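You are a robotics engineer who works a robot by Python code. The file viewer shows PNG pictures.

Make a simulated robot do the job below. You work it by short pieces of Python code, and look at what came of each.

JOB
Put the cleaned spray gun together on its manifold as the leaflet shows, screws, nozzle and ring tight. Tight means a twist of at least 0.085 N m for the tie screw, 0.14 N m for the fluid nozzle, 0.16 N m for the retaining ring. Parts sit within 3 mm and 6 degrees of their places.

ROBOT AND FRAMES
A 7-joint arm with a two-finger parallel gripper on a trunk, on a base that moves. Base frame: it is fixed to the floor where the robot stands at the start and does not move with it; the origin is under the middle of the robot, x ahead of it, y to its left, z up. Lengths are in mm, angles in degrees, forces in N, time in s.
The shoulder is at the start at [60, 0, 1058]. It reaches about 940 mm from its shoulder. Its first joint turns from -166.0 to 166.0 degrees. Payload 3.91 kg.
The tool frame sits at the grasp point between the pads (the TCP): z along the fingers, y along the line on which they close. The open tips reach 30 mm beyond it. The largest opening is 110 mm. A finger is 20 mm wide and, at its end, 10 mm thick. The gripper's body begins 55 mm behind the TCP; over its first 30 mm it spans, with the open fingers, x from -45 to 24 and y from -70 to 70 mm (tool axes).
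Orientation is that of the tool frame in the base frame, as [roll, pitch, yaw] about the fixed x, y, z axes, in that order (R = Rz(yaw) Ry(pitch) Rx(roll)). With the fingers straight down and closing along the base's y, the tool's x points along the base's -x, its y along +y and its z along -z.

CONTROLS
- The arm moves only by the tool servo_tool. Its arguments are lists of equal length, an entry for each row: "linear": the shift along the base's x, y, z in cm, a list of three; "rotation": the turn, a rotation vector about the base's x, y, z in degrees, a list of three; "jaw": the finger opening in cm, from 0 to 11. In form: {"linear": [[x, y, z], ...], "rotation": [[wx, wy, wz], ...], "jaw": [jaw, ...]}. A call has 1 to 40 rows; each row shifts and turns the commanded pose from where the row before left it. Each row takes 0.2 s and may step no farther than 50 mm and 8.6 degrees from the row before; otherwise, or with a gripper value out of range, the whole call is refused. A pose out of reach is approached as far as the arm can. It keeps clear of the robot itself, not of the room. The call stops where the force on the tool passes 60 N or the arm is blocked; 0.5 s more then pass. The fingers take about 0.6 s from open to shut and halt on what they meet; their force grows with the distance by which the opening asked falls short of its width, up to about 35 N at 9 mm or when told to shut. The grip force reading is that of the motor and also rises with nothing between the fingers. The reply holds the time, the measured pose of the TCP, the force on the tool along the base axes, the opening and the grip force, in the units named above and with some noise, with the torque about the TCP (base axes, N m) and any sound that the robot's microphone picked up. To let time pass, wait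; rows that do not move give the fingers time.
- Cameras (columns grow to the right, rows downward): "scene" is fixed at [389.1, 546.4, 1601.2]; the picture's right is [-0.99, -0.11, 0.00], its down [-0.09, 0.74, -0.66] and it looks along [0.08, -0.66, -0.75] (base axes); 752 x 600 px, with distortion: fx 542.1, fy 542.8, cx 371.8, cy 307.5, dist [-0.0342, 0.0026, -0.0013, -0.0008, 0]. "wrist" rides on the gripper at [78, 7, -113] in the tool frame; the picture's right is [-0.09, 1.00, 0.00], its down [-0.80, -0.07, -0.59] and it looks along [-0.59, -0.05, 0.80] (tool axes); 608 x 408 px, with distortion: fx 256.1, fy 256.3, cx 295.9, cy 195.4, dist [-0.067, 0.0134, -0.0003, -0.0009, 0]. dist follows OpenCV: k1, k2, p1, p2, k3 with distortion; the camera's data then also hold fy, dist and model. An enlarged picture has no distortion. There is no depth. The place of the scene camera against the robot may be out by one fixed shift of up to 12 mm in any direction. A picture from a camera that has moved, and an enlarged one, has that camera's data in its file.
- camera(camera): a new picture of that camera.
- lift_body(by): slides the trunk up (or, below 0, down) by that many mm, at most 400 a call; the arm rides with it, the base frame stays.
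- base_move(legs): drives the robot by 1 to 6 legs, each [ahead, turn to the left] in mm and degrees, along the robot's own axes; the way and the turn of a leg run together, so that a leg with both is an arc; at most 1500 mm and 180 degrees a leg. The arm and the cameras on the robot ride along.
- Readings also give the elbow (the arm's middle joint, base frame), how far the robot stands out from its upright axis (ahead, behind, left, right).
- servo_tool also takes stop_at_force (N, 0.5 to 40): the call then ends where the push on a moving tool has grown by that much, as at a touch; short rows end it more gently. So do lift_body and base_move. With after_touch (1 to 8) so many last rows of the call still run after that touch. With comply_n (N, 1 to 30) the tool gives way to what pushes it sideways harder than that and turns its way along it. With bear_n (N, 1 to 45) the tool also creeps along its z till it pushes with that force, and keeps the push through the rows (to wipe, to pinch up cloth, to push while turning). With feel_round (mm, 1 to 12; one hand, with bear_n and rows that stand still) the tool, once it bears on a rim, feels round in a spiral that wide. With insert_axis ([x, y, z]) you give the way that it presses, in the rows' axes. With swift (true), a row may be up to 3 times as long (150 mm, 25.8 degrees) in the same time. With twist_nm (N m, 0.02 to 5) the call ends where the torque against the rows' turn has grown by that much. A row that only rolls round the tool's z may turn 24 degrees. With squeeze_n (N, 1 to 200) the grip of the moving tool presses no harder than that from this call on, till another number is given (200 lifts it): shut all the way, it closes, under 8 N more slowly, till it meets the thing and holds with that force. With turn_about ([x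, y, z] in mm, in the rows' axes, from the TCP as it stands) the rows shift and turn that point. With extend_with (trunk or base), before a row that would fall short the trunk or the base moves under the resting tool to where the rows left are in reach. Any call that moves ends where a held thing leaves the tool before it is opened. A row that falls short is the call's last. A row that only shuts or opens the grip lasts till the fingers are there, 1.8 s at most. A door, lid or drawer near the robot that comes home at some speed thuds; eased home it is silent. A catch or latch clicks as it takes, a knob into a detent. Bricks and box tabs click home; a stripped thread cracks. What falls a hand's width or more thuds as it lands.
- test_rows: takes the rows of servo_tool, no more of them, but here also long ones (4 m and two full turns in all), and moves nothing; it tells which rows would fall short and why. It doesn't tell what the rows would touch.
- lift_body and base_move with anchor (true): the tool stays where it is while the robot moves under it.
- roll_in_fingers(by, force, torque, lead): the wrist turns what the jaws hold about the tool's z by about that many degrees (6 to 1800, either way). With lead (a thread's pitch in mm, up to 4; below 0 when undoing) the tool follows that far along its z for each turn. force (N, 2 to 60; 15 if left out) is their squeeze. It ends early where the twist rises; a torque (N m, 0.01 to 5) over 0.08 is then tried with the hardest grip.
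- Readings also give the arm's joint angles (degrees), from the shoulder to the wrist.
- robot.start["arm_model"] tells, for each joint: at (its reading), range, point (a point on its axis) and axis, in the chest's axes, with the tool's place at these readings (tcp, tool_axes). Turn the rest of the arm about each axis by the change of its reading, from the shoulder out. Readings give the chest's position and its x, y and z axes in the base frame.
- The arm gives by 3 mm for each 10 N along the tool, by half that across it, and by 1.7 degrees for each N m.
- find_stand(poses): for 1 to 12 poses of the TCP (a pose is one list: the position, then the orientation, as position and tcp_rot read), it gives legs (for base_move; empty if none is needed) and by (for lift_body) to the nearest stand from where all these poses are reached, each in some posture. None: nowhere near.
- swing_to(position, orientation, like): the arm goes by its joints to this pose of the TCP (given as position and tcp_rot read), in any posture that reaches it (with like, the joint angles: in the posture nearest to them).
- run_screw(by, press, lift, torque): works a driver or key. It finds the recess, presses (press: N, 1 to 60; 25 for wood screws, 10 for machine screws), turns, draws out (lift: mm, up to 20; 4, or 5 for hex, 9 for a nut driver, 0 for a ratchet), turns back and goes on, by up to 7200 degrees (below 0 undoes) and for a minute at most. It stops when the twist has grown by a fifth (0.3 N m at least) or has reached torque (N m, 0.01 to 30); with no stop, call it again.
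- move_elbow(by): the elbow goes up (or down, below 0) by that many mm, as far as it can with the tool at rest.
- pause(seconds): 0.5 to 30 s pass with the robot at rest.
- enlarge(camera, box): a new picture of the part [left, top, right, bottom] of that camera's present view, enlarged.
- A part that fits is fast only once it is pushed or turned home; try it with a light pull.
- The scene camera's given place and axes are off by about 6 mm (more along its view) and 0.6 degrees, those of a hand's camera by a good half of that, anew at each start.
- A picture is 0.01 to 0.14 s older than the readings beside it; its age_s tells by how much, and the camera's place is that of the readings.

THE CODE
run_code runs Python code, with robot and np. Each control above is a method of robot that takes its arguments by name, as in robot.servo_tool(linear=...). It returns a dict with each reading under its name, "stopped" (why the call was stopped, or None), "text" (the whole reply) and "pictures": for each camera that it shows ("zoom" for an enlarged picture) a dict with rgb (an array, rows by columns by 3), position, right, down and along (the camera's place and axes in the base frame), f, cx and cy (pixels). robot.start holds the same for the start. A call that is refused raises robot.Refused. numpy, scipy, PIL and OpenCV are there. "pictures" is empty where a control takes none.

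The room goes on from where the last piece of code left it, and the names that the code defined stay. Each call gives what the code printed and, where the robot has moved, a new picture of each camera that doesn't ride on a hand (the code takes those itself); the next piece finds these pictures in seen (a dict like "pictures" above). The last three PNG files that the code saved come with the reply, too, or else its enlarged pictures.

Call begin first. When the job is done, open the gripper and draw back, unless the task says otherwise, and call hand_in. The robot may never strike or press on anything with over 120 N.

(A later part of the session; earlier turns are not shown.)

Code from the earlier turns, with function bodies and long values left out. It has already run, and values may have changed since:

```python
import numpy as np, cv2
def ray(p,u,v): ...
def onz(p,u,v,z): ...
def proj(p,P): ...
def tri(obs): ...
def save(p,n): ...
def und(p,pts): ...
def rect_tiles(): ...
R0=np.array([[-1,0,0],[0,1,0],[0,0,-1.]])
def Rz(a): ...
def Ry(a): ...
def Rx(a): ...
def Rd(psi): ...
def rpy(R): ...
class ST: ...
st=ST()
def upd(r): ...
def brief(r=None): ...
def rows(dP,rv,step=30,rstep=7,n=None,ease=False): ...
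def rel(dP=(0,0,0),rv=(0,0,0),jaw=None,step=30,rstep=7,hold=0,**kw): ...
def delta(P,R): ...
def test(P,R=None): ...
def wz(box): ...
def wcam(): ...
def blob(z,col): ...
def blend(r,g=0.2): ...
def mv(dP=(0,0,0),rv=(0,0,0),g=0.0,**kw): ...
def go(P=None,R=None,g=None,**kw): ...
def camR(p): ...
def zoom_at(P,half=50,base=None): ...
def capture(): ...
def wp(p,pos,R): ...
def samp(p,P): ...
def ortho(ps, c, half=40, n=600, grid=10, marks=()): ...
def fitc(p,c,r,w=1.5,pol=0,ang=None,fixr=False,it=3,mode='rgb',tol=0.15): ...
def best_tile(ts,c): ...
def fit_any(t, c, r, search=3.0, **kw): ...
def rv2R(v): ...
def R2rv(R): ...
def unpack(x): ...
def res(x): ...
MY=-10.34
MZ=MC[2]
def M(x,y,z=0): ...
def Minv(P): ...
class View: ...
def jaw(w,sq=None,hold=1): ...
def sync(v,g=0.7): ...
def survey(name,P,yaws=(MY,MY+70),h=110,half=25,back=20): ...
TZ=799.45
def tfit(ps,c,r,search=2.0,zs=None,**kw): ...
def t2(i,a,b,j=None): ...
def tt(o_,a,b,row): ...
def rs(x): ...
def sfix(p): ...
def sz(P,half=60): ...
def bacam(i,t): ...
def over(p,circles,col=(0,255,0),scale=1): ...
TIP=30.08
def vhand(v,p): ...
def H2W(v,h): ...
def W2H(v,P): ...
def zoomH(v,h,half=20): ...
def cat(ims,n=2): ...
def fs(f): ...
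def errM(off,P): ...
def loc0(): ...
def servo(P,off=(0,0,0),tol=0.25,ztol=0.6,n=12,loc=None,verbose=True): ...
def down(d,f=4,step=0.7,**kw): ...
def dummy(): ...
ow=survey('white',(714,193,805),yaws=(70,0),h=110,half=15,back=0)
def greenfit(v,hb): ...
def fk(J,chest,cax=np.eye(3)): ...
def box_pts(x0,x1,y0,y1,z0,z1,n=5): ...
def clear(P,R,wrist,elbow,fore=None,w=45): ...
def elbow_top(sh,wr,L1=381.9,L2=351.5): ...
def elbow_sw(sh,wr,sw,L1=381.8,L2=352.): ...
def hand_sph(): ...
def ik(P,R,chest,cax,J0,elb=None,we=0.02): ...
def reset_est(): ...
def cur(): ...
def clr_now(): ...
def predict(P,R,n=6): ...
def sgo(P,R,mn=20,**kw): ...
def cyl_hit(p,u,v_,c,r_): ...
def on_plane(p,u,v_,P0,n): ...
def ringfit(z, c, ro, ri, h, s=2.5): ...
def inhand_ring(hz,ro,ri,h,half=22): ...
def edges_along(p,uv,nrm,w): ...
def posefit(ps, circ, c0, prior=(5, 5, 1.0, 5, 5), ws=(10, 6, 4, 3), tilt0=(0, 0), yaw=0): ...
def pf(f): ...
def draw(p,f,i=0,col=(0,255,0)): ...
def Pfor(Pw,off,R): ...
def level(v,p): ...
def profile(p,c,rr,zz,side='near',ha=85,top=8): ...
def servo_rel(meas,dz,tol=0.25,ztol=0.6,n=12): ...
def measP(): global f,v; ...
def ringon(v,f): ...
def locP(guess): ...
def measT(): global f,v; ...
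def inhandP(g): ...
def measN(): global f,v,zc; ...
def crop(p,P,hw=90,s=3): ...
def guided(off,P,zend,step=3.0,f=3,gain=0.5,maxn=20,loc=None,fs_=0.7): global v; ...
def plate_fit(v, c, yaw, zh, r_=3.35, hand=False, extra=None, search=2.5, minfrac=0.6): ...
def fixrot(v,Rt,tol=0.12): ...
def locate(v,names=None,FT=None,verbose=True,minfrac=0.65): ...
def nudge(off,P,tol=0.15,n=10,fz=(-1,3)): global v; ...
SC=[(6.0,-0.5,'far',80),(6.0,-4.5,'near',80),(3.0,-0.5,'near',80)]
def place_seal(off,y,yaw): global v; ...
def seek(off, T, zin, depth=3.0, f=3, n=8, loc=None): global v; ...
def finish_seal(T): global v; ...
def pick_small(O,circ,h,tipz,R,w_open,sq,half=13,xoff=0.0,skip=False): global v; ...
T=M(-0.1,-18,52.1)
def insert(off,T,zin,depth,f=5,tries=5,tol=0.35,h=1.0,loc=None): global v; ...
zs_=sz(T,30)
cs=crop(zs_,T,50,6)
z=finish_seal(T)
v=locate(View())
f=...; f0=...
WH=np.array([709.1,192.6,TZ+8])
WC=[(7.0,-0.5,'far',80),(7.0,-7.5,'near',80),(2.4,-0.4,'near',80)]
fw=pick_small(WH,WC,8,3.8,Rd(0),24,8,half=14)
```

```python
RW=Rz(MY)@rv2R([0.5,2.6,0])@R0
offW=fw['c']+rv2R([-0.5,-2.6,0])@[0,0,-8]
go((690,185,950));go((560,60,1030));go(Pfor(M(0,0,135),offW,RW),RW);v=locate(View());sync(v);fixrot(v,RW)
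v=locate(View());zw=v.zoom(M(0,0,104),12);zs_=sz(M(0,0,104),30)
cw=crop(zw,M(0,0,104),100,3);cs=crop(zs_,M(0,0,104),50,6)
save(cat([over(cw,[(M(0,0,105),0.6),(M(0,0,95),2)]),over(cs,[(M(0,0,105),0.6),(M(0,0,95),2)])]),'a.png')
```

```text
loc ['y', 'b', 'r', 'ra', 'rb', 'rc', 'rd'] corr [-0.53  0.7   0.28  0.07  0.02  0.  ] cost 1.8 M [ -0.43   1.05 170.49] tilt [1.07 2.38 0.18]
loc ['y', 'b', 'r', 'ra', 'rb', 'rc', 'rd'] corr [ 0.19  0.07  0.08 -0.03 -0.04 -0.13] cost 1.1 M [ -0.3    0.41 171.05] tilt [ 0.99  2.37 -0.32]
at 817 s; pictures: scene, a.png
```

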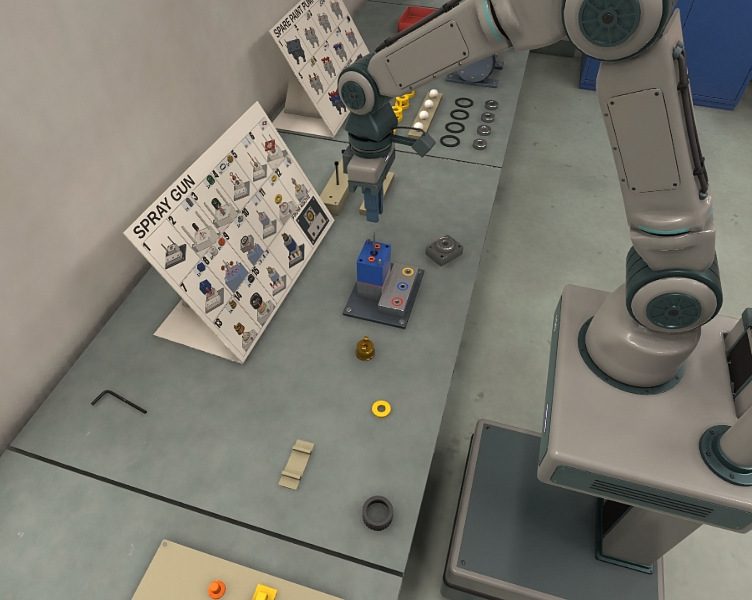

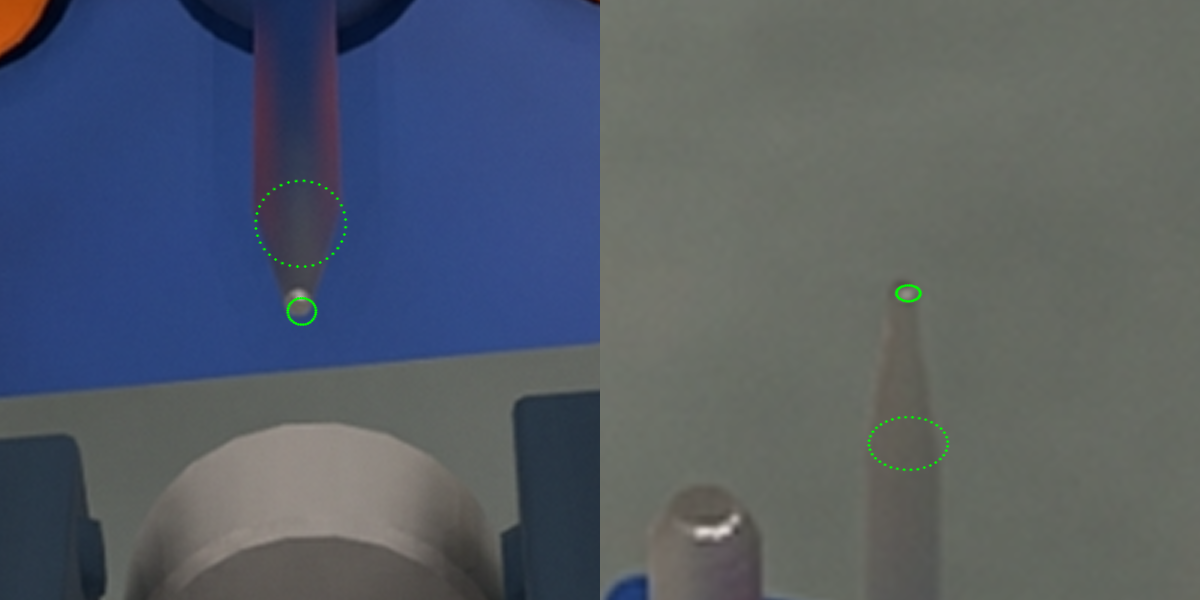

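```python
T=M(-0.1,-0.1,0)
v=servo(T+[0,0,107.5],offW,tol=0.45,ztol=1.0)
e,r=guided(offW,T,90,step=3,f=2.5,gain=0.5,fs_=0.7)
z=zoomH(v,fw['c'],14);f2=posefit(z,WC[:2],fw['c'],prior=(5,5,0.3,8,8),ws=(8,5,3),tilt0=fw['tilt']);print(pf(f2))
save(cat([draw(z,f2),sz(M(0,0,80),30)]),'a.png')
```

```text
servo [[1.98, -1.09, -29.75], [-0.33, 0.2, -0.87]] n 7
  [  0.37  -0.17 108.42] -> [0.13, -0.04, 0.14]  
  [ -0.29  -0.3  103.09] -> [0.34, -0.2, 0.11]  
  [-0.19 -0.17 99.87] -> [-0.12, 0.28, 0.17]  
  [ 0.47  0.19 96.74] -> [-0.32, -0.31, 0.1]  
  [-0.27 -1.   94.48] -> [-0.02, -0.02, -0.41]  
  [ 0.06 -0.1  91.26] -> [0.04, -0.66, -0.36]  
at [ 0.09 -0.06 89.87]
c=[  0.41  -0.18 -27.34] tilt=[0.1 3.8] frac=0.95 sd=0.41
at 828 s; pictures: scene, a.png
```

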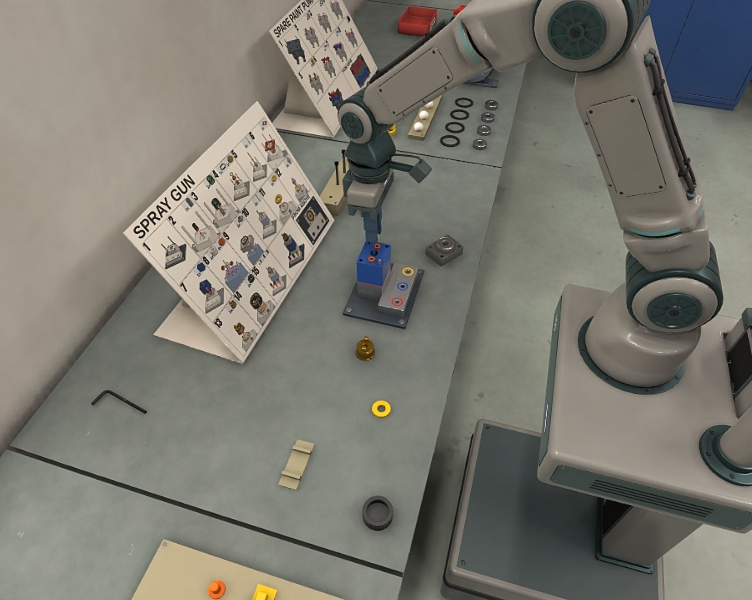

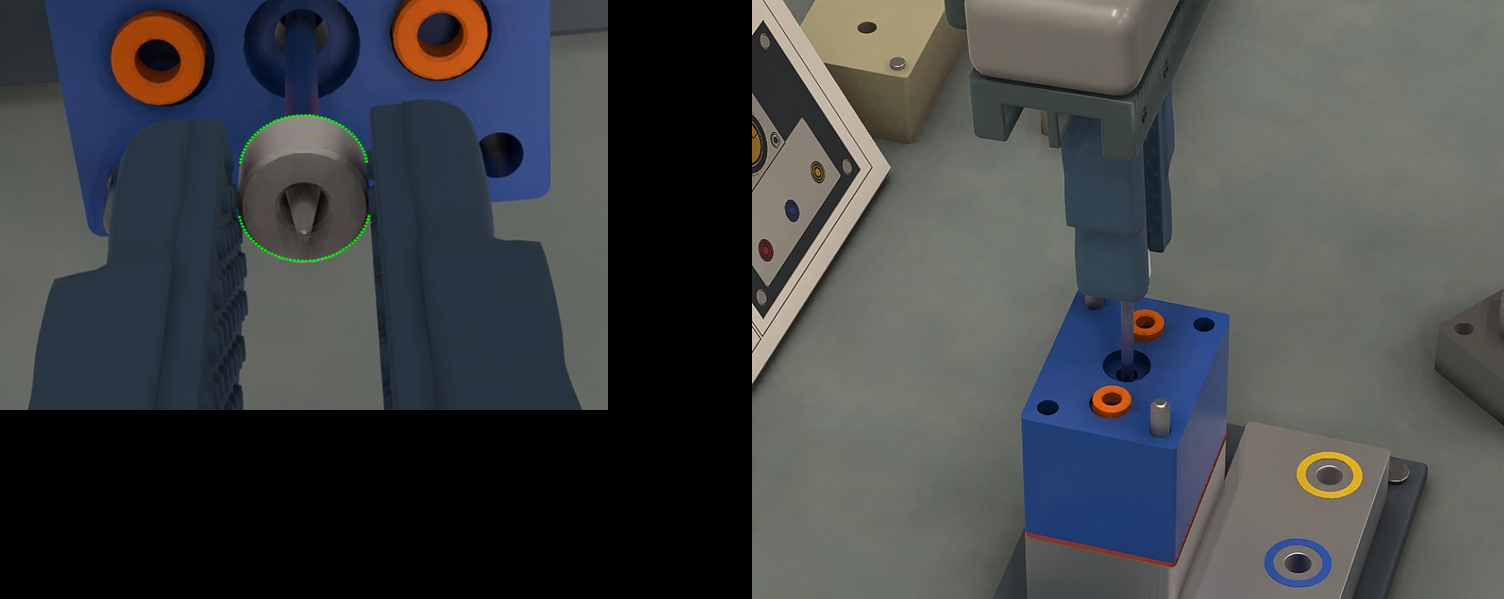

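```python
e,r=guided(offW,T,53.5,step=5,f=3,gain=0.5,fs_=1.0)
z1=v.zoom(M(0,0,58),22)
if r is None:
    v=servo(T+[0,0,53],offW,tol=0.35,ztol=0.6,n=6)
    r=down(1.6,2.5,step=0.4);v,e=errM(offW,T);print(e.round(2))
    jaw(20,hold=2);mv((0,0,10),step=2,hold=2);v=loc0();z2=v.zoom(M(0,0,56),22)
    save(cat([z1,z2,crop(sz(M(0,0,52),30),M(0,0,52),100,3)]),'a.png')
else: save(z1,'a.png')
```

```text
[ 0.09 -0.06 89.87] -> [-0.06, -0.4, -0.37]  
  [ 0.07 -0.52 85.22] -> [-0.25, 0.07, 0.42]  
  [ 0.27 -0.58 80.54] -> [0.23, -0.13, 0.01]  
  [ 0.89  0.53 75.1 ] -> [-0.15, 0.0, 0.17]  
  [-1.11 -0.28 69.92] -> [0.02, 0.12, -0.01]  
  [ 0.41 -0.33 64.77] -> [-0.03, 0.47, -0.29]  
  [ 0.59 -0.34 60.68] -> [-0.09, -0.15, 0.13]  
  [ 0.37  0.76 55.5 ] -> [0.1, -0.33, -0.25]  
  [ 0.01  0.81 53.85] -> [0.05, 0.28, 0.28]  
at [ 0.26 -0.16 53.77]
servo [[-0.26, 0.17, -0.77], [-0.29, 0.09, 0.47]] n 7
down 1.6 -> [476.6, -191.2, 936.2] F [0.41, -0.04, -0.25] w 13.7  []
[-1.43 -0.77 52.38]
at 847 s; pictures: scene, a.png
```

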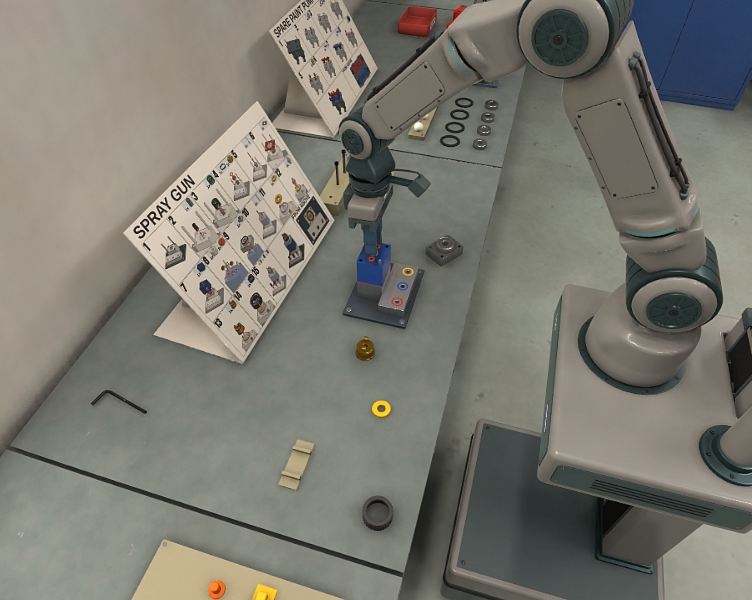

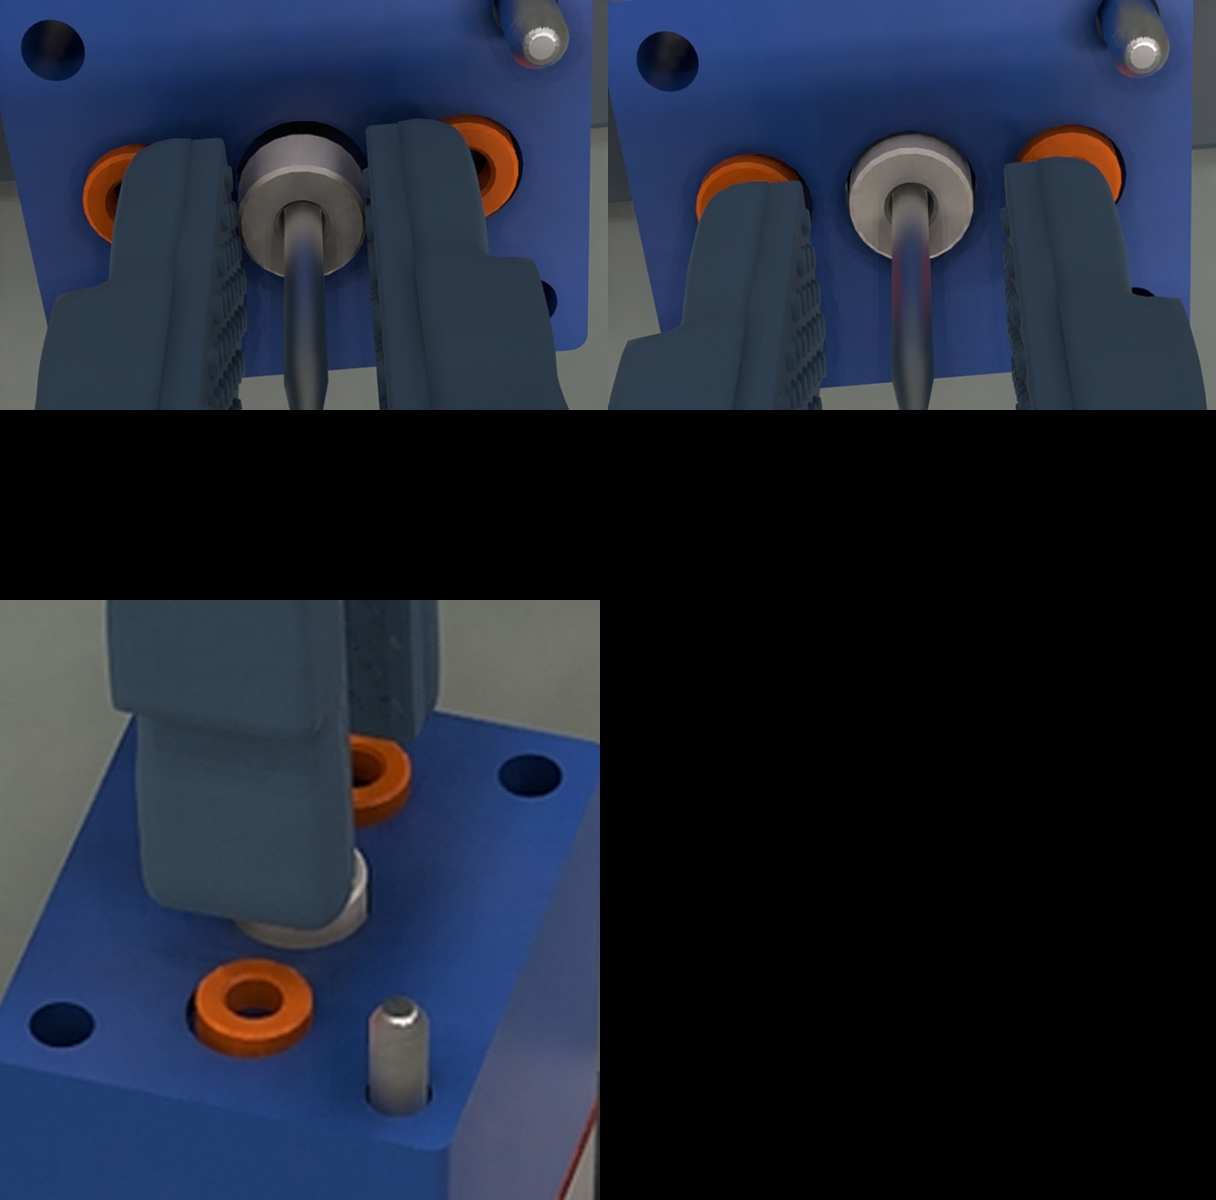

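```python
tipo=np.array([0,-0.1,-TIP]);go(M(0,0,52+10+TIP),Rd(MY));v=servo(M(0,0,60),tipo,tol=0.5,ztol=1);jaw(9,sq=200)
r=down(8,8,step=0.6);v,e=errM(tipo,M(0,0,52.1));print('pressed at',e.round(2))
mv((0,0,5),step=1.5);jaw(24);mv((0,0,30),step=5);go(M(0,0,165),step=12);v=locate(View())
for y,r_,h in ((18,6,54.1),(-18,6,54.1),(0,7,55.6)):
    zz=v.zoom(M(0,y,54),12);ff=fitc(zz,M(-.4,y-.3,h),r_,w=1,ang=np.arange(-110,111,2.));print(y,fs(ff),Minv(ff['c']).round(2))
save(cat([v.zoom(M(0,0,55),30),crop(sz(M(0,0,52),30),M(0,0,52),120,3)]),'a.png')
```

```text
servo [[0.24, 1.36, -2.75], [0.29, -0.13, -0.06]] n 7
down 8 -> [476.1, -189.7, 936.1] F [-1.3, 0.7, 1.3] w 9.1 STOP stopped in row 12: the force on the tool changed by as much as was ask []
pressed at [ 0.44 -0.4   4.1 ]
loc ['y', 'b', 'r', 'ra', 'rb', 'rc', 'rd'] corr [-0.04 -0.46 -0.13  0.    0.   -0.1 ] cost 1.5 M [ -0.05  -1.24 164.74] tilt [-0.05  0.14 -0.3 ]
18 c=[ 478.37 -172.53  903.43] r=6.02 frac=1.0 sd=0.021 [-0.44 17.75 54.1 ]
-18 c=[ 471.86 -208.33  903.43] r=6.00 frac=1.0 sd=0.024 [ -0.41 -18.64  54.1 ]
0 c=[ 475.38 -190.08  904.93] r=6.99 frac=0.85 sd=0.028 [-0.23 -0.06 55.6 ]
at 857 s; pictures: scene, a.png
```

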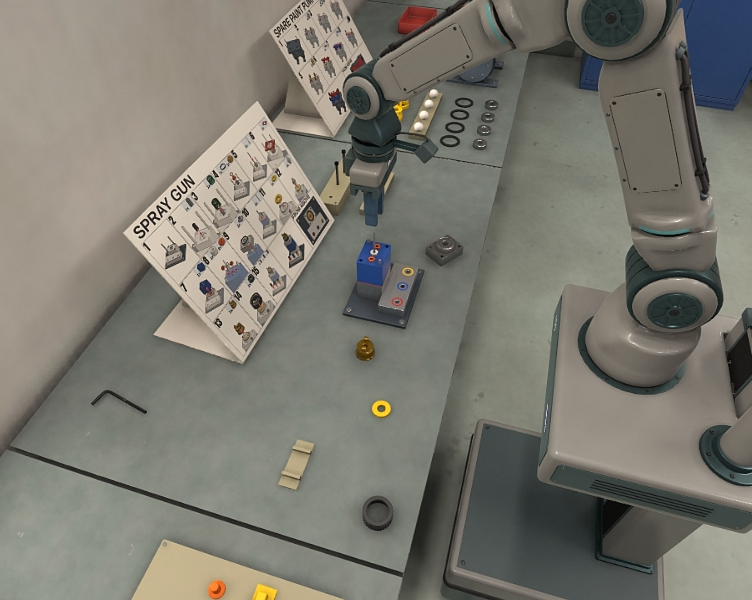

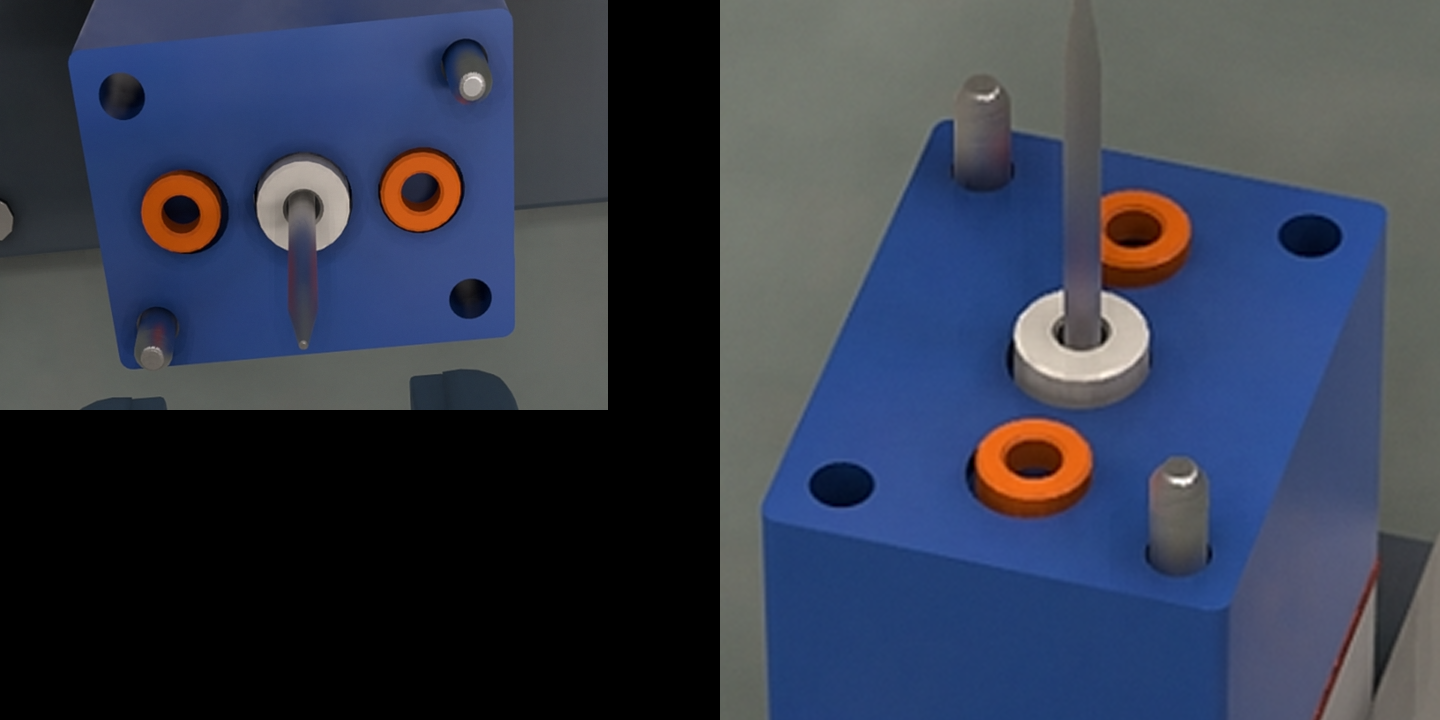

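```python
HD=np.array([338.5,-313.35,TZ+22]);HY=44.2-90
go(M(-20,-40,175));go((HD[0],HD[1],980),Rd(HY),jaw=82,squeeze_n=200);go((HD[0],HD[1],TZ+TIP+45))
v=View();x=plate_fit(v,HD,HY,HD[2]);print(x[2]-TZ)
e=x[:3]-v.P;mv((e[0],e[1],0),(0,0,x[3]-HY),hold=2)
r=mv((0,0,TZ+TIP+6-v.P[2]),step=4,hold=3,stop_at_force=4)
for i in range(5):
    v=View();x=plate_fit(v,np.zeros(3),0,-14,hand=True,search=3.5);e=x[:3]-[0,-0.1,-14]
    if abs(e[1])<0.5 and abs(e[0])<0.8 and abs(e[2])<1.5: break
    mv(0.7*(v.R@R0.T@e),hold=2)
jaw(0,sq=200,hold=3);brief();mv((0,0,40),step=5,hold=3);brief();v=View();xh=plate_fit(v,x,0,x[2],hand=True)
z=zoomH(v,(0,0,-14),45);zc=zoomH(v,(0,0,-8),24)
print(profile(zc,xh[:3],np.arange(6,20,.05),np.arange(-2,13,.1),top=8),profile(zc,xh[:3],np.arange(6,20,.05),np.arange(-2,13,.1),side='far',top=8))
save(cat([z,zc]),'a.png')
```

```text
plate [(18, 25), (18, -25), (-18, 25), (-18, -25)] c [ 338.56 -314.07  820.28] yaw -45.61 tilt [0.12 0.23] cost 1.0
20.829466360898437
plate [(-18, 25)] c [ -3.29   1.54 -14.  ] yaw 0.95 tilt [0. 0.] cost 0.0
plate [(18, 25), (-18, 25), (-18, -25)] c [ -1.22   0.37 -17.33] yaw -0.17 tilt [-0.14  0.17] cost 1.4
plate [(18, 25), (18, -25), (-18, 25), (-18, -25)] c [  0.32   0.51 -15.25] yaw -0.12 tilt [0.08 0.28] cost 0.8
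plate [(18, 25), (18, -25), (-18, 25), (-18, -25)] c [ -0.52  -0.33 -14.13] yaw -0.11 tilt [0.09 0.31] cost 0.7
t=868.3 P=[338.2, -314.1, 833.5] rot=[-179.9, 0.1, 134.4] F=[-0.39, -0.1, 0.79] T=[0.03, -0.03, 0.02] w=63.7 g=35.1 J=[22.4, 37.2, -15.8, 121.1, 23.4, 24.5, -21.3]  ["joints allow a turn about the tool's z of: [230.0, -230.0]"]
t=870.6 P=[338.2, -311.5, 873.5] rot=[-179.9, 0.1, 134.4] F=[-0.03, 0.12, -5.56] T=[-0.01, -0.01, 0.02] w=63.7 g=35.1 J=[19.6, 32.0, -19.1, 121.3, 20.5, 29.6, -18.8]  ["joints allow a turn about the tool's z of: [230.0, -230.0]"]
plate [(18, 25), (18, -25), (-18, 25), (-18, -25)] c [ -0.48  -0.11 -14.51] yaw -0.21 tilt [-0.03  0.11] cost 0.7
[(17.95, 12.2, 5.14), (17.95, 10.5, 4.17), (18.4, 11.5, 4.12), (18.5, 9.7, 3.67), (15.85, 11.6, 3.48), (13.9, 1.8, 3.32), (14.15, 2.3, 3.32), (12.6, -2.0, 3.27)] [(15.75, 11.6, 5.71), (16.3, 12.1, 5.0), (7.6, 10.2, 4.85), (7.15, 9.5, 4.74), (18.75, 7.8, 3.68), (19.05, 7.4, 3.65), (19.35, 8.3, 3.2), (18.3, 11.7, 3.1)]
at 871 s; pictures: scene, a.png
```

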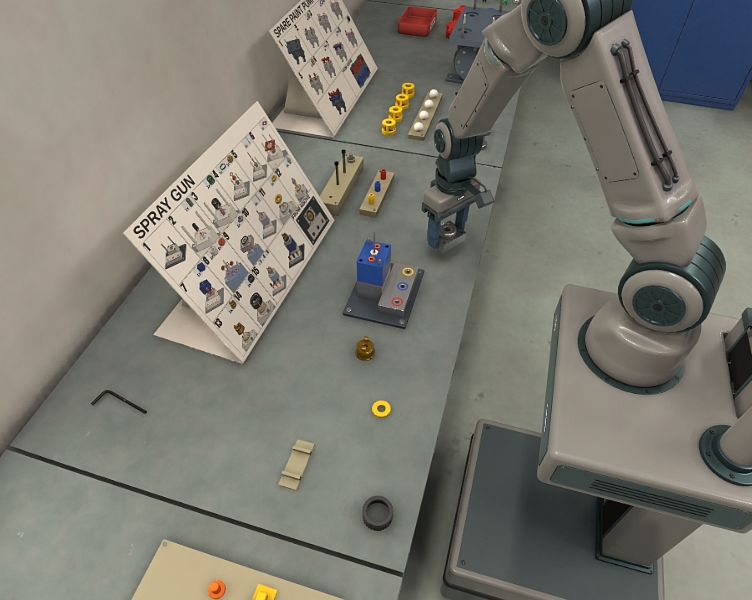

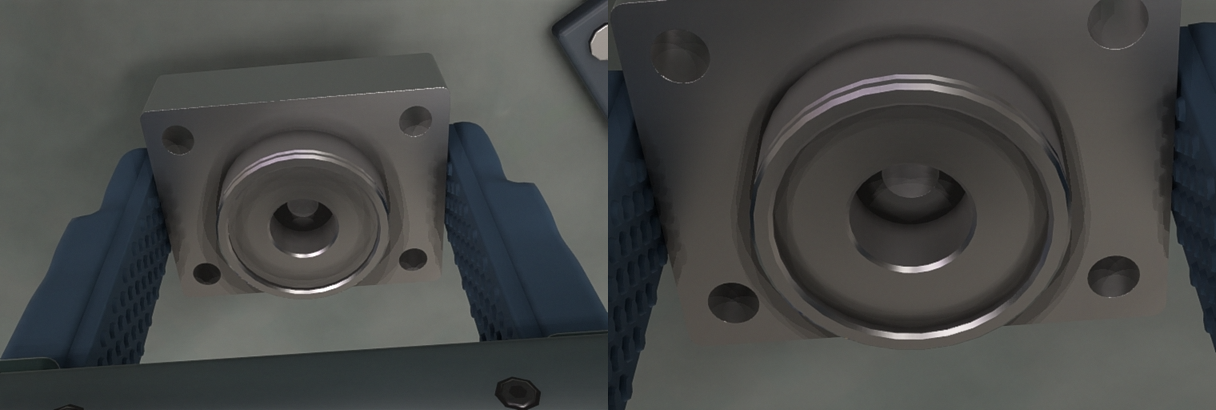

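```python
offH=np.array([-0.5,-0.11,-34.5]);RH=Rz(MY+0.21)@rv2R([0.03,-0.1,0])@R0;T=M(-0.25,-0.25,0)
go((st.C[0],st.C[1],1025));go(M(0,0,165),RH);v=locate(View());sync(v);print(fixrot(v,RH))
v=servo(T+[0,0,108],offH,tol=0.5,ztol=1.5)
e,r=guided(offH,T,69,step=6,f=3,gain=0.5,fs_=1.5)
if r is None:
    print(fixrot(v,RH));v=servo(T+[0,0,67.5],offH,tol=0.35);print(R2rv(v.R@RH.T).round(2))
    e,r=guided(offH,T,57.5,step=2.5,f=5,gain=0.4)
save(cat([v.zoom(M(0,0,75),45),sz(M(0,0,55),30)]),'a.png')
```

```text
loc ['y', 'b', 'r', 'ra', 'rb', 'rc', 'rd'] corr [ 0.64 -0.4  -0.29 -0.03 -0.02  0.03] cost 1.3 M [  0.96  -1.11 164.38] tilt [-0.12 -0.02  0.25]
[ 0.13 -0.09 -0.04]
servo [[-0.75, 1.31, -21.96], [0.43, -0.79, 0.37], [-0.12, 0.12, -0.1]] n 6
  [  0.13  -0.12 108.1 ] -> [-0.07, 0.05, -5.67]  
  [ -0.63   0.59 102.24] -> [-0.25, 0.24, -5.7]  
  [-0.05  0.3  95.12] -> [0.06, 0.14, -5.49]  
  [-1.05 -0.3  89.61] -> [0.34, 0.11, -5.69]  
  [ 0.86 -0.42 83.76] -> [0.24, -0.09, -5.34]  
  [-0.88 -0.39 77.94] -> [-0.05, 0.25, -5.49]  
  [ 0.35 -0.62 71.92] -> [-0.2, 0.0, -5.61]  
at [ 0.97 -0.78 68.44]
[ 0.07 -0.15  0.04]
servo [[-1.17, -0.35, -1.11], '..12..', [-0.29, -0.49, 0.45], [0.78, 0.26, -0.78]] n 6
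[ 0.44 -0.25 -0.06]
  [-0.76 -0.25 68.32] -> [0.09, -0.33, -5.3]  
  [ 0.12 -1.11 65.42] -> [-0.5, 1.17, -4.57]  
  [ 1.03 -0.76 63.01] -> [1.59, 0.57, -4.73]  
  [-0.05 -0.13 60.62] -> [-0.28, 0.54, -5.53]  
  [ 0.09 -0.11 58.07] -> [1.55, 0.41, -5.34]  
at [ 0.01 -0.12 57.3 ]
at 903 s; pictures: scene, a.png
```

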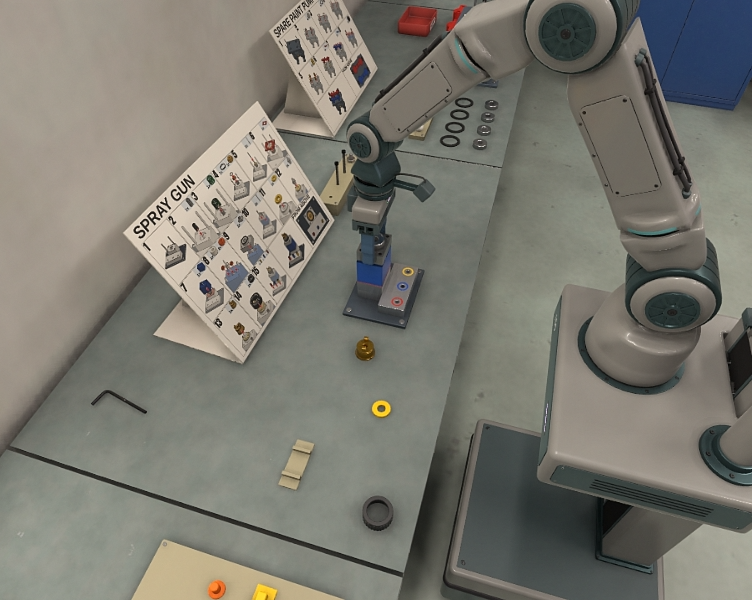

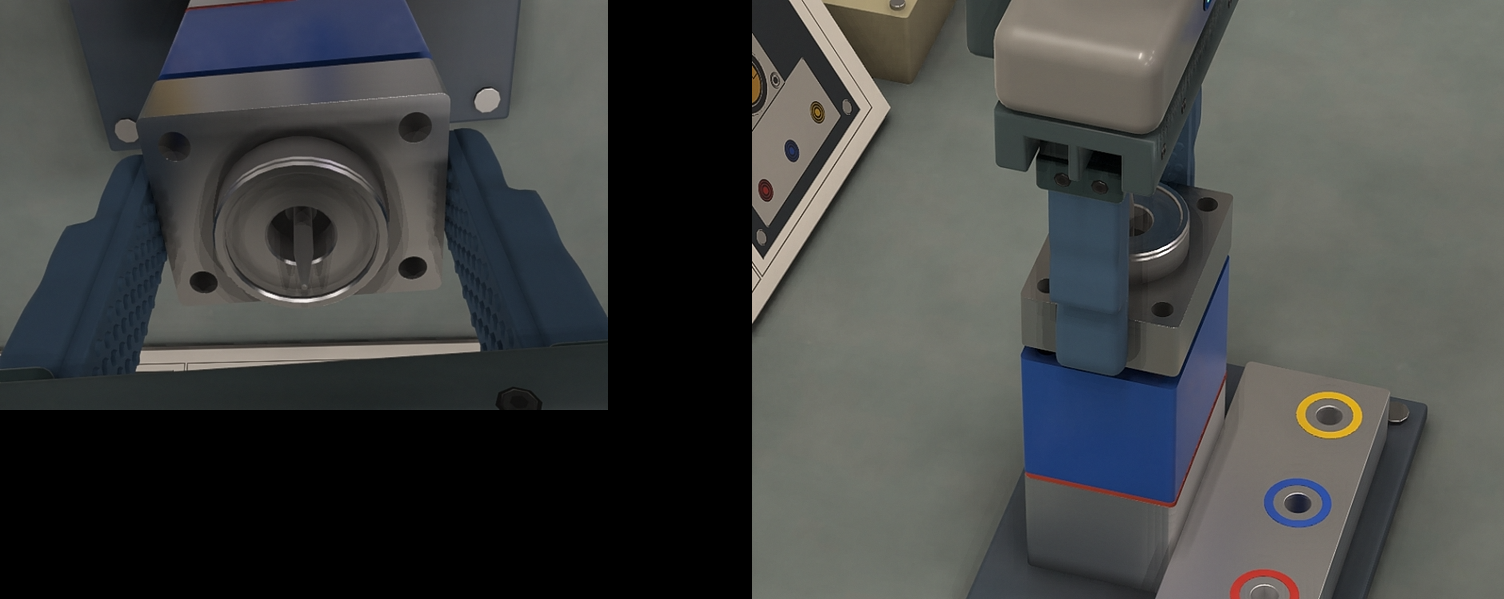

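```python
e,r=guided(offH,T,51,step=1.3,f=7,gain=0.4,fs_=0.4)
save(cat([v.zoom(M(0,0,70),45),crop(sz(M(0,0,55),30),M(0,0,52),150,2)]),'a.png');brief()
```

```text
[ 0.01 -0.13 57.29] -> [0.49, 0.66, -5.43]  
  [-0.02 -0.1  57.38] -> [0.55, 0.89, -5.75]  
  [ 0.19 -0.18 54.86] -> [0.19, 0.13, -5.56]  
  [ 0.43 -0.21 53.95] -> [0.94, 0.54, -5.09]  
  [-0.01 -0.14 53.14] -> [0.43, 0.36, -3.23]  
  [ 0.03 -0.16 52.43] -> [0.6, 0.9, 0.21]  
  [-0.02 -0.22 52.18] -> [-1.93, 0.44, 5.34]  
!! off [ 0.7 -1.2  4.9] None
  [ 0.03 -0.23 52.16] -> [-0.23, 0.74, 7.65]  
stopped at [ 0.07 -0.21 52.18]
t=913.6 P=[475.6, -190.6, 936.5] rot=[179.9, 0.0, 169.8] F=[-0.23, 0.74, 7.65] T=[-0.1, 0.16, 0.0] w=63.7 g=35.1 J=[1.9, 28.5, -13.4, 111.1, 9.8, 41.4, -21.2]  ["joints allow a turn about the tool's z of: [240.0, -210.0]"]
at 914 s; pictures: scene, a.png
```

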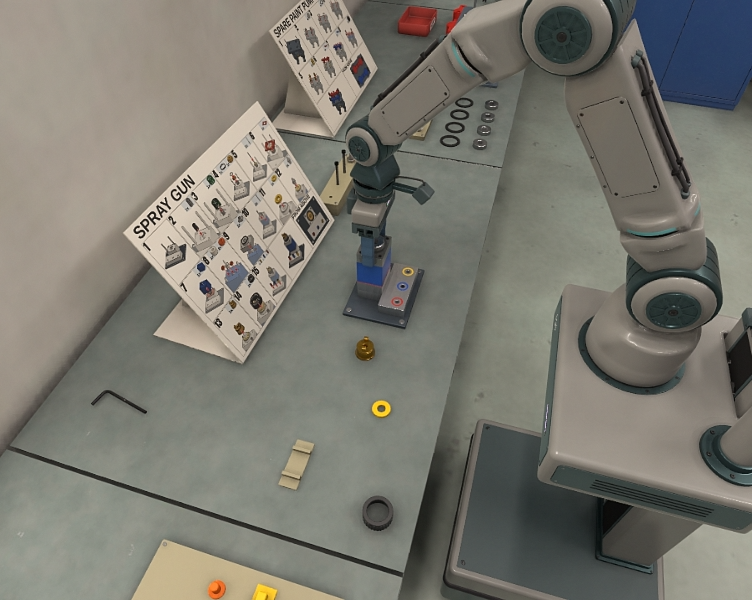

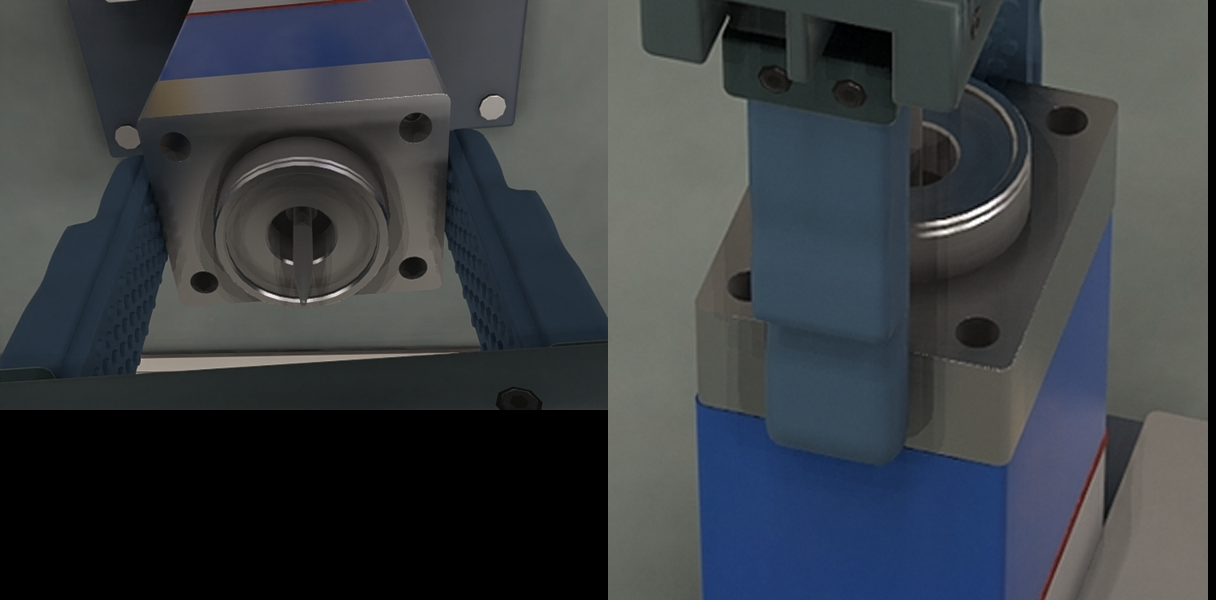

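```python
mv((0,0,3.2),step=1,hold=2)
e=nudge(offH,M(0,0,52.15),tol=0.2,fz=(-5,-0.5))
jaw(78,hold=3);mv((0,0,30),step=5);go(M(0,0,175),step=15);v=locate(View());sync(v);x=plate_fit(v,M(0,0,72.1),MY,MZ+72.1,minfrac=0.5);print(Minv(x[:3]).round(2))
save(cat([v.zoom(M(0,0,75),42),sz(M(0,0,60),30)]),'a.png')
```

```text
[ 0.21  0.43 -0.06] [0.23 0.18 0.01]
[ 0.25  0.41 -0.1 ] [-0.24  0.15 -2.71]
[ 0.2  -0.14 -0.19] [ 0.1  -1.02 -2.63]
[ 0.24 -0.22 -0.15] [ 0.   -0.79 -2.81]
[ 0.22 -0.26 -0.18] [-0.62 -0.37 -2.66]
[ 0.17 -0.15 -0.14] [ 0.14  0.02 -2.66]
[-0.46  0.44 -0.13] [-1.49  1.08 -2.78]
[ 0.15  0.03 -0.13] [-0.33 -0.14 -2.88]
loc ['y', 'b', 'r', 'ra', 'rb', 'rc', 'rd'] corr [ 0.44 -0.41 -0.1   0.05 -0.14  0.03] cost 1.8 M [  2.23  -1.56 175.59] tilt [ 0.17 -0.19  0.18]
plate [(18, 25), (18, -25), (-18, 25), (-18, -25)] c [ 475.63 -190.04  921.42] yaw -10.36 tilt [-0.05 -0.02] cost 0.0
[ 0.01  0.03 72.1 ]
at 928 s; pictures: scene, a.png
```

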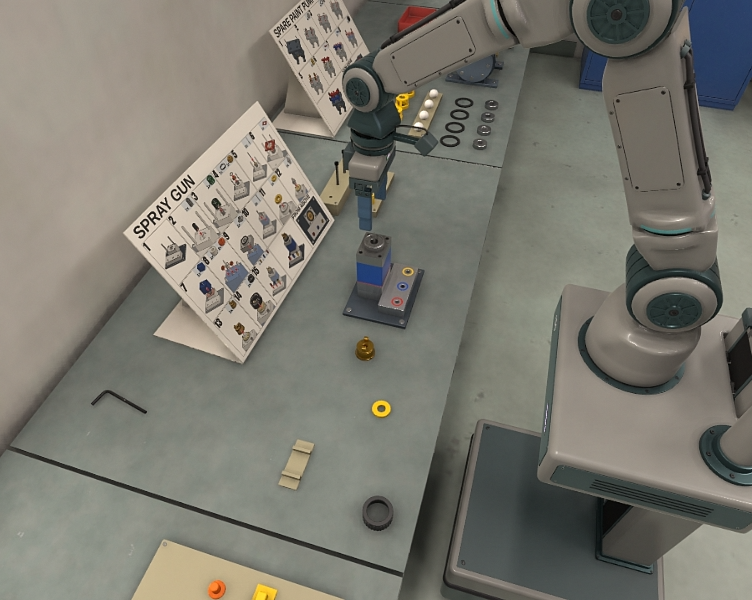

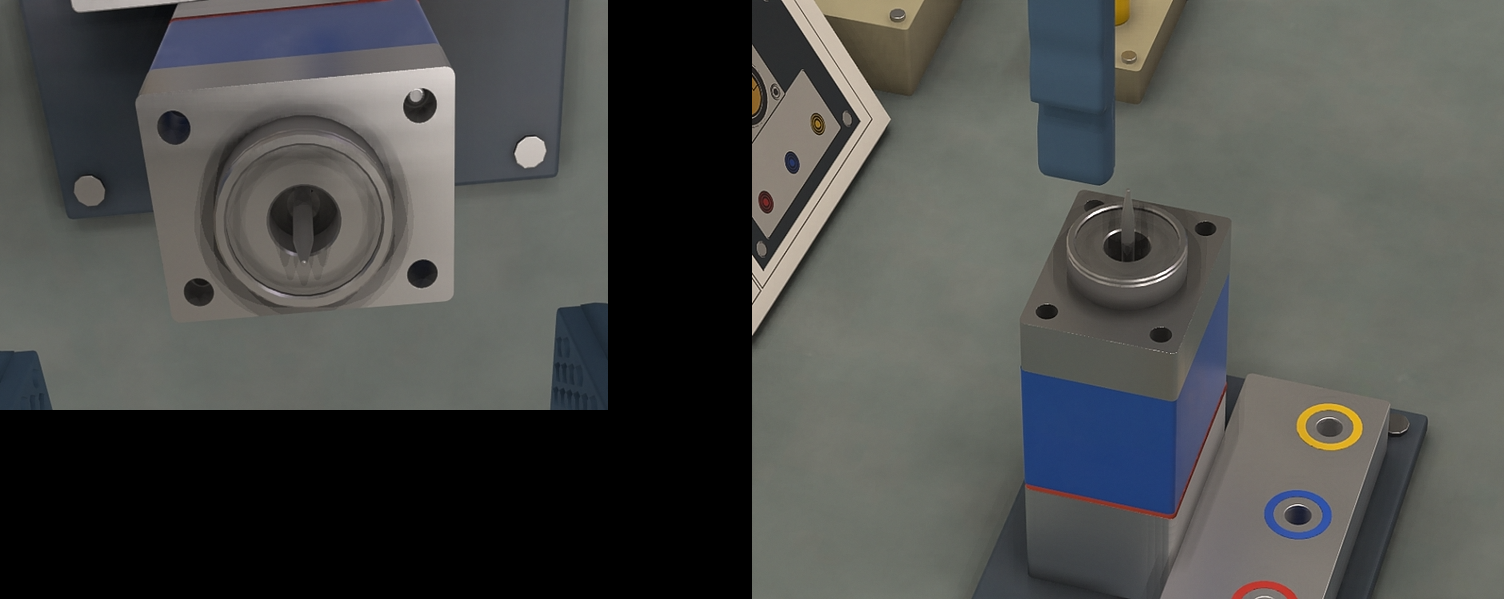

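```python
go((400,-150,1080))
r=upd(robot.base_move(legs=[[115,0]],stop_at_force=15));print(r['robot x, y, heading'],r['stopped'],r['chest position']);reset_est()
S1P=np.array([594.2,-491.3,890.5]);S2P=np.array([585.8,-540.8,890.5])
J,ch,cax=cur()
for y in (MY,MY-45,MY-90):
    for Q in (S1P,S2P):
        P=np.r_[Q[:2],883+30];Jn,e=ik(P,Rd(y),ch,cax,J);q=fk(Jn,ch,cax);c=clear(P,Rd(y),q[0][5],q[0][3],q[0][4],w=24);print(y,(c['hand_leaf'],c['arm_leaf'],c['fing_leaf']),Jn.round(0),round(e,1))
jaw(22,sq=200)
ok=sgo((540,-400,1040),Rd(MY-45)) and sgo((S1P[0],S1P[1],960),Rd(MY-90))
v=View();sa=[v.zoom(S1P,14),v.zoom(S2P,14)]
ok=sgo((S1P[0],S1P[1]-20,960),Rd(MY-20));v=View();sb=[v.zoom(S1P,14),v.zoom(S2P,14)]
for i,Q in enumerate((S1P,S2P)): print(tfit([sa[i],sb[i]],Q,4.8,3))
save(cat(sa+sb),'a.png')
```

```text
[97.0, -18.3, -10.3] None [95.5, -16.6, 1061.9]
-10.34 (45, 104, 70) [ 32.  52.  -9.  70.   8.  59. -41.] 0.0
-10.34 (82, 136, 118) [ 36.  57.  -9.  59.   8.  64. -44.] 0.0
-55.34 (41, 104, 70) [ 27.  53. -17.  70.  16.  60.  -1.] 0.0
-55.34 (81, 136, 119) [ 32.  58. -16.  59.  15.  65.  -2.] 0.0
-100.34 (58, 104, 83) [ 23.  54. -25.  70.  23.  61.  40.] 0.0
-100.34 (72, 136, 133) [ 29.  59. -23.  59.  22.  66.  39.] 0.0
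[538.0, -400.2, 1038.7] [15.5, 29.9, -25.9, 91.2, 14.2, 62.0, 0.2] {'hand_leaf': 127, 'hand_wall': 319, 'arm_leaf': 207, 'arm_wall': 330, 'fing_leaf': 124, 'fing_wall': 360, 'hand_tab': 294} [ 345. -136. 1374.] 
[593.4, -491.1, 958.3] [19.9, 52.1, -31.5, 68.2, 26.6, 66.9, 38.4] {'hand_leaf': 69, 'hand_wall': 245, 'arm_leaf': 124, 'arm_wall': 259, 'fing_leaf': 86, 'fing_wall': 289, 'hand_tab': 214} [ 421. -204. 1270.] 
[593.5, -511.0, 959.2] [28.7, 52.3, -17.8, 62.7, 15.2, 67.4, -25.5] {'hand_leaf': 65, 'hand_wall': 252, 'arm_leaf': 132, 'arm_wall': 254, 'fing_leaf': 97, 'fing_wall': 293, 'hand_tab': 214} [ 399. -238. 1266.] 
(array([ 594.59, -490.82,  890.2 ]), [np.float64(4.87), np.float64(4.8)], [0.82, 0.92], [0.47, 0.47])
(array([ 585.52, -540.59,  889.79]), [np.float64(4.88), np.float64(4.72)], [0.78, 0.62], [0.42, 0.42])
at 941 s; pictures: scene, a.png
```

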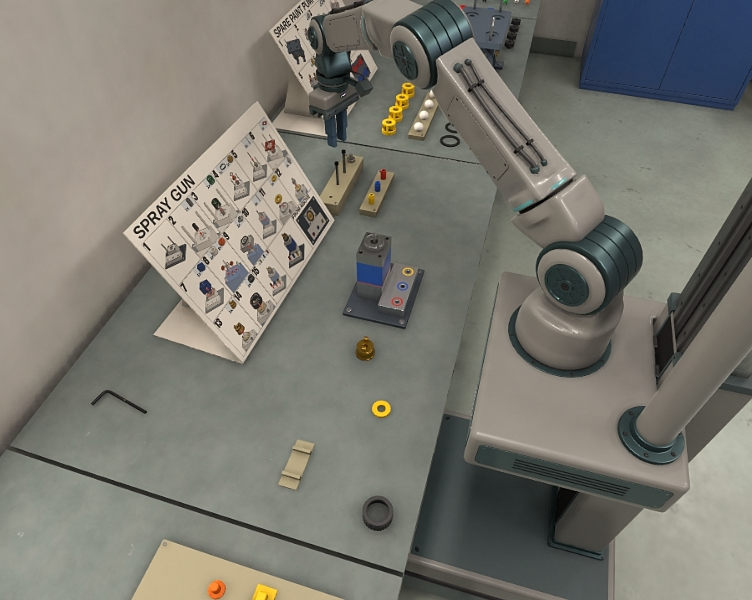

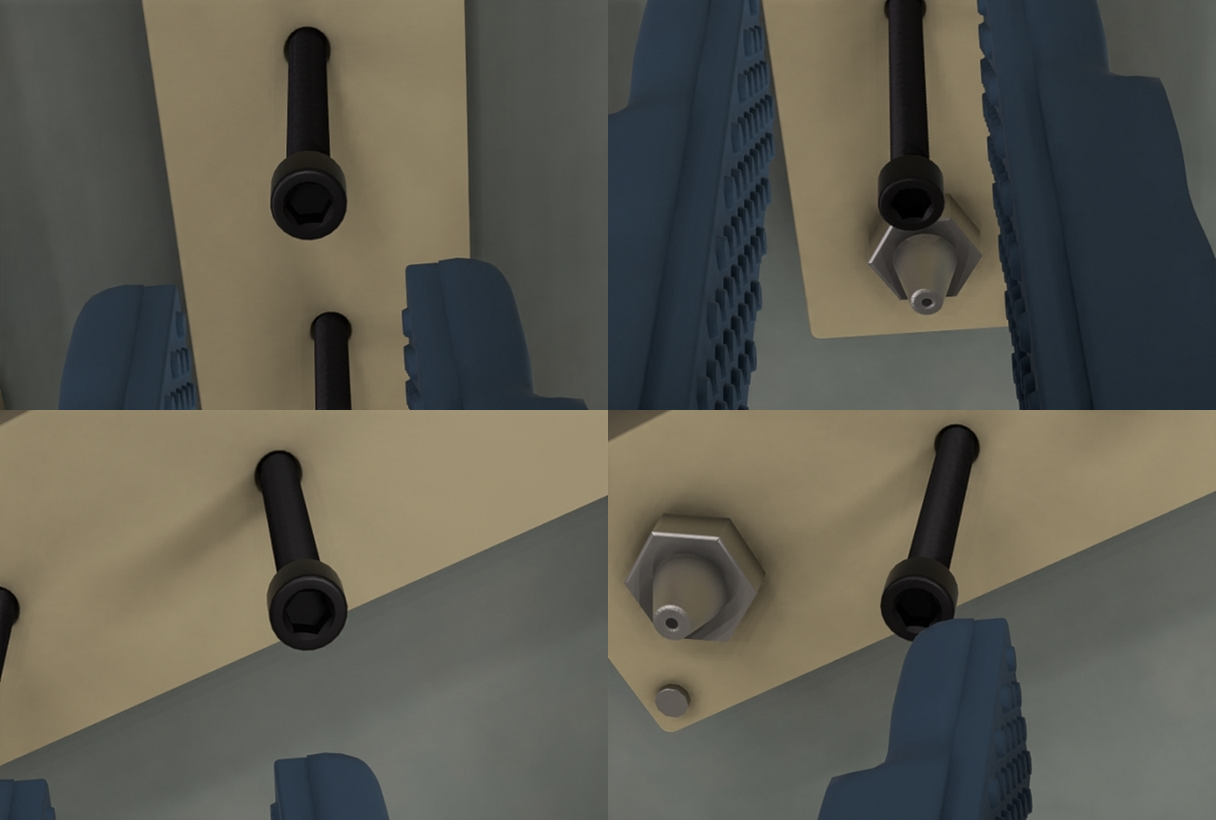

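```python
SHC=[(5.0,-0.5,'far',80),(5.0,-5.7,'near',35)]
def headfit(z,g,s=3):
    a=np.degrees(np.arctan2(*(np.array(g)-z['position'])[[1,0]]))
    f0=fit_any(z,np.array(g)-[0,0,.5],5.0,s)
    c=f0['c'] if f0 else np.array(g)-[0,0,.5]
    f=fitc(z,c,5.0,w=1.0,ang=a+np.arange(-85,86,2.),fixr=True,tol=0.2)
    if f: f['c']=f['c']+[0,0,.5]
    return f
def pick_screw(Q,R,xoff=0.0):
    global v
    sgo((Q[0],Q[1],Q[2]+TIP+8),R);v=View();z=v.zoom(Q,12);f=headfit(z,Q);e=f['c']-H2W(v,(xoff,-0.1,-21.5));print(fs(f),e.round(2))
    mv(e,step=3,hold=2,stop_at_force=3)
    for i in range(8):
        v=View();z=v.zoom(Q,12);f=headfit(z,Q);h=W2H(v,f['c']);e=h-[xoff,-0.1,-21.5]
        if abs(e[1])<0.35 and abs(e[0])<0.9 and abs(e[2])<1.2: break
        mv(0.55*(v.R@R0.T@e),hold=2,stop_at_force=3)
    print(i,h.round(2));jaw(14);jaw(0,sq=25,hold=3);brief()
    r=mv((0,0,32),step=2,hold=2,stop_at_force=8);brief()
    v=View();z2=zoomH(v,h-[0,0,30],24);f2=headfit(z2,h);print(fs(f2))
    save(cat([over(z,[(f['c'],5)]),z2,sz(st.P-[0,0,60],40)]),'a.png');return h
hs=pick_screw(np.array([594.5,-490.9,890.2]),Rd(MY-45))
```

```text
[594.0, -490.4, 928.2] [24.1, 52.2, -22.4, 69.8, 19.9, 61.7, -2.7] {'hand_leaf': 45, 'hand_wall': 248, 'arm_leaf': 108, 'arm_wall': 259, 'fing_leaf': 73, 'fing_wall': 289, 'hand_tab': 184} [ 412. -220. 1267.] 
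c=[ 594.27 -491.83  890.2 ] r=5.00 frac=1.0 sd=0.048 [  0.36  -1.47 -16.34]
2 [  0.13  -0.22 -21.48]
t=947.4 P=[595.2, -492.0, 911.6] rot=[-180.0, -0.1, 124.7] F=[-0.09, 0.1, 0.38] T=[0.03, 0.01, 0.03] w=9.0 g=23.8 J=[24.4, 53.6, -21.9, 69.9, 20.2, 60.2, -3.1]  ["joints allow a turn about the tool's z of: [190.0, -210.0]"]
t=951.2 P=[594.2, -491.4, 944.4] rot=[-180.0, 0.0, 124.7] F=[-0.28, -0.02, 0.38] T=[-0.03, -0.02, -0.02] w=9.0 g=23.4 J=[24.3, 51.3, -22.4, 68.8, 19.4, 63.6, -2.5]  ["joints allow a turn about the tool's z of: [190.0, -200.0]"]
c=[  0.09  -0.18 -21.48] r=5.00 frac=0.83 sd=0.102
at 951 s; pictures: scene, a.png
```

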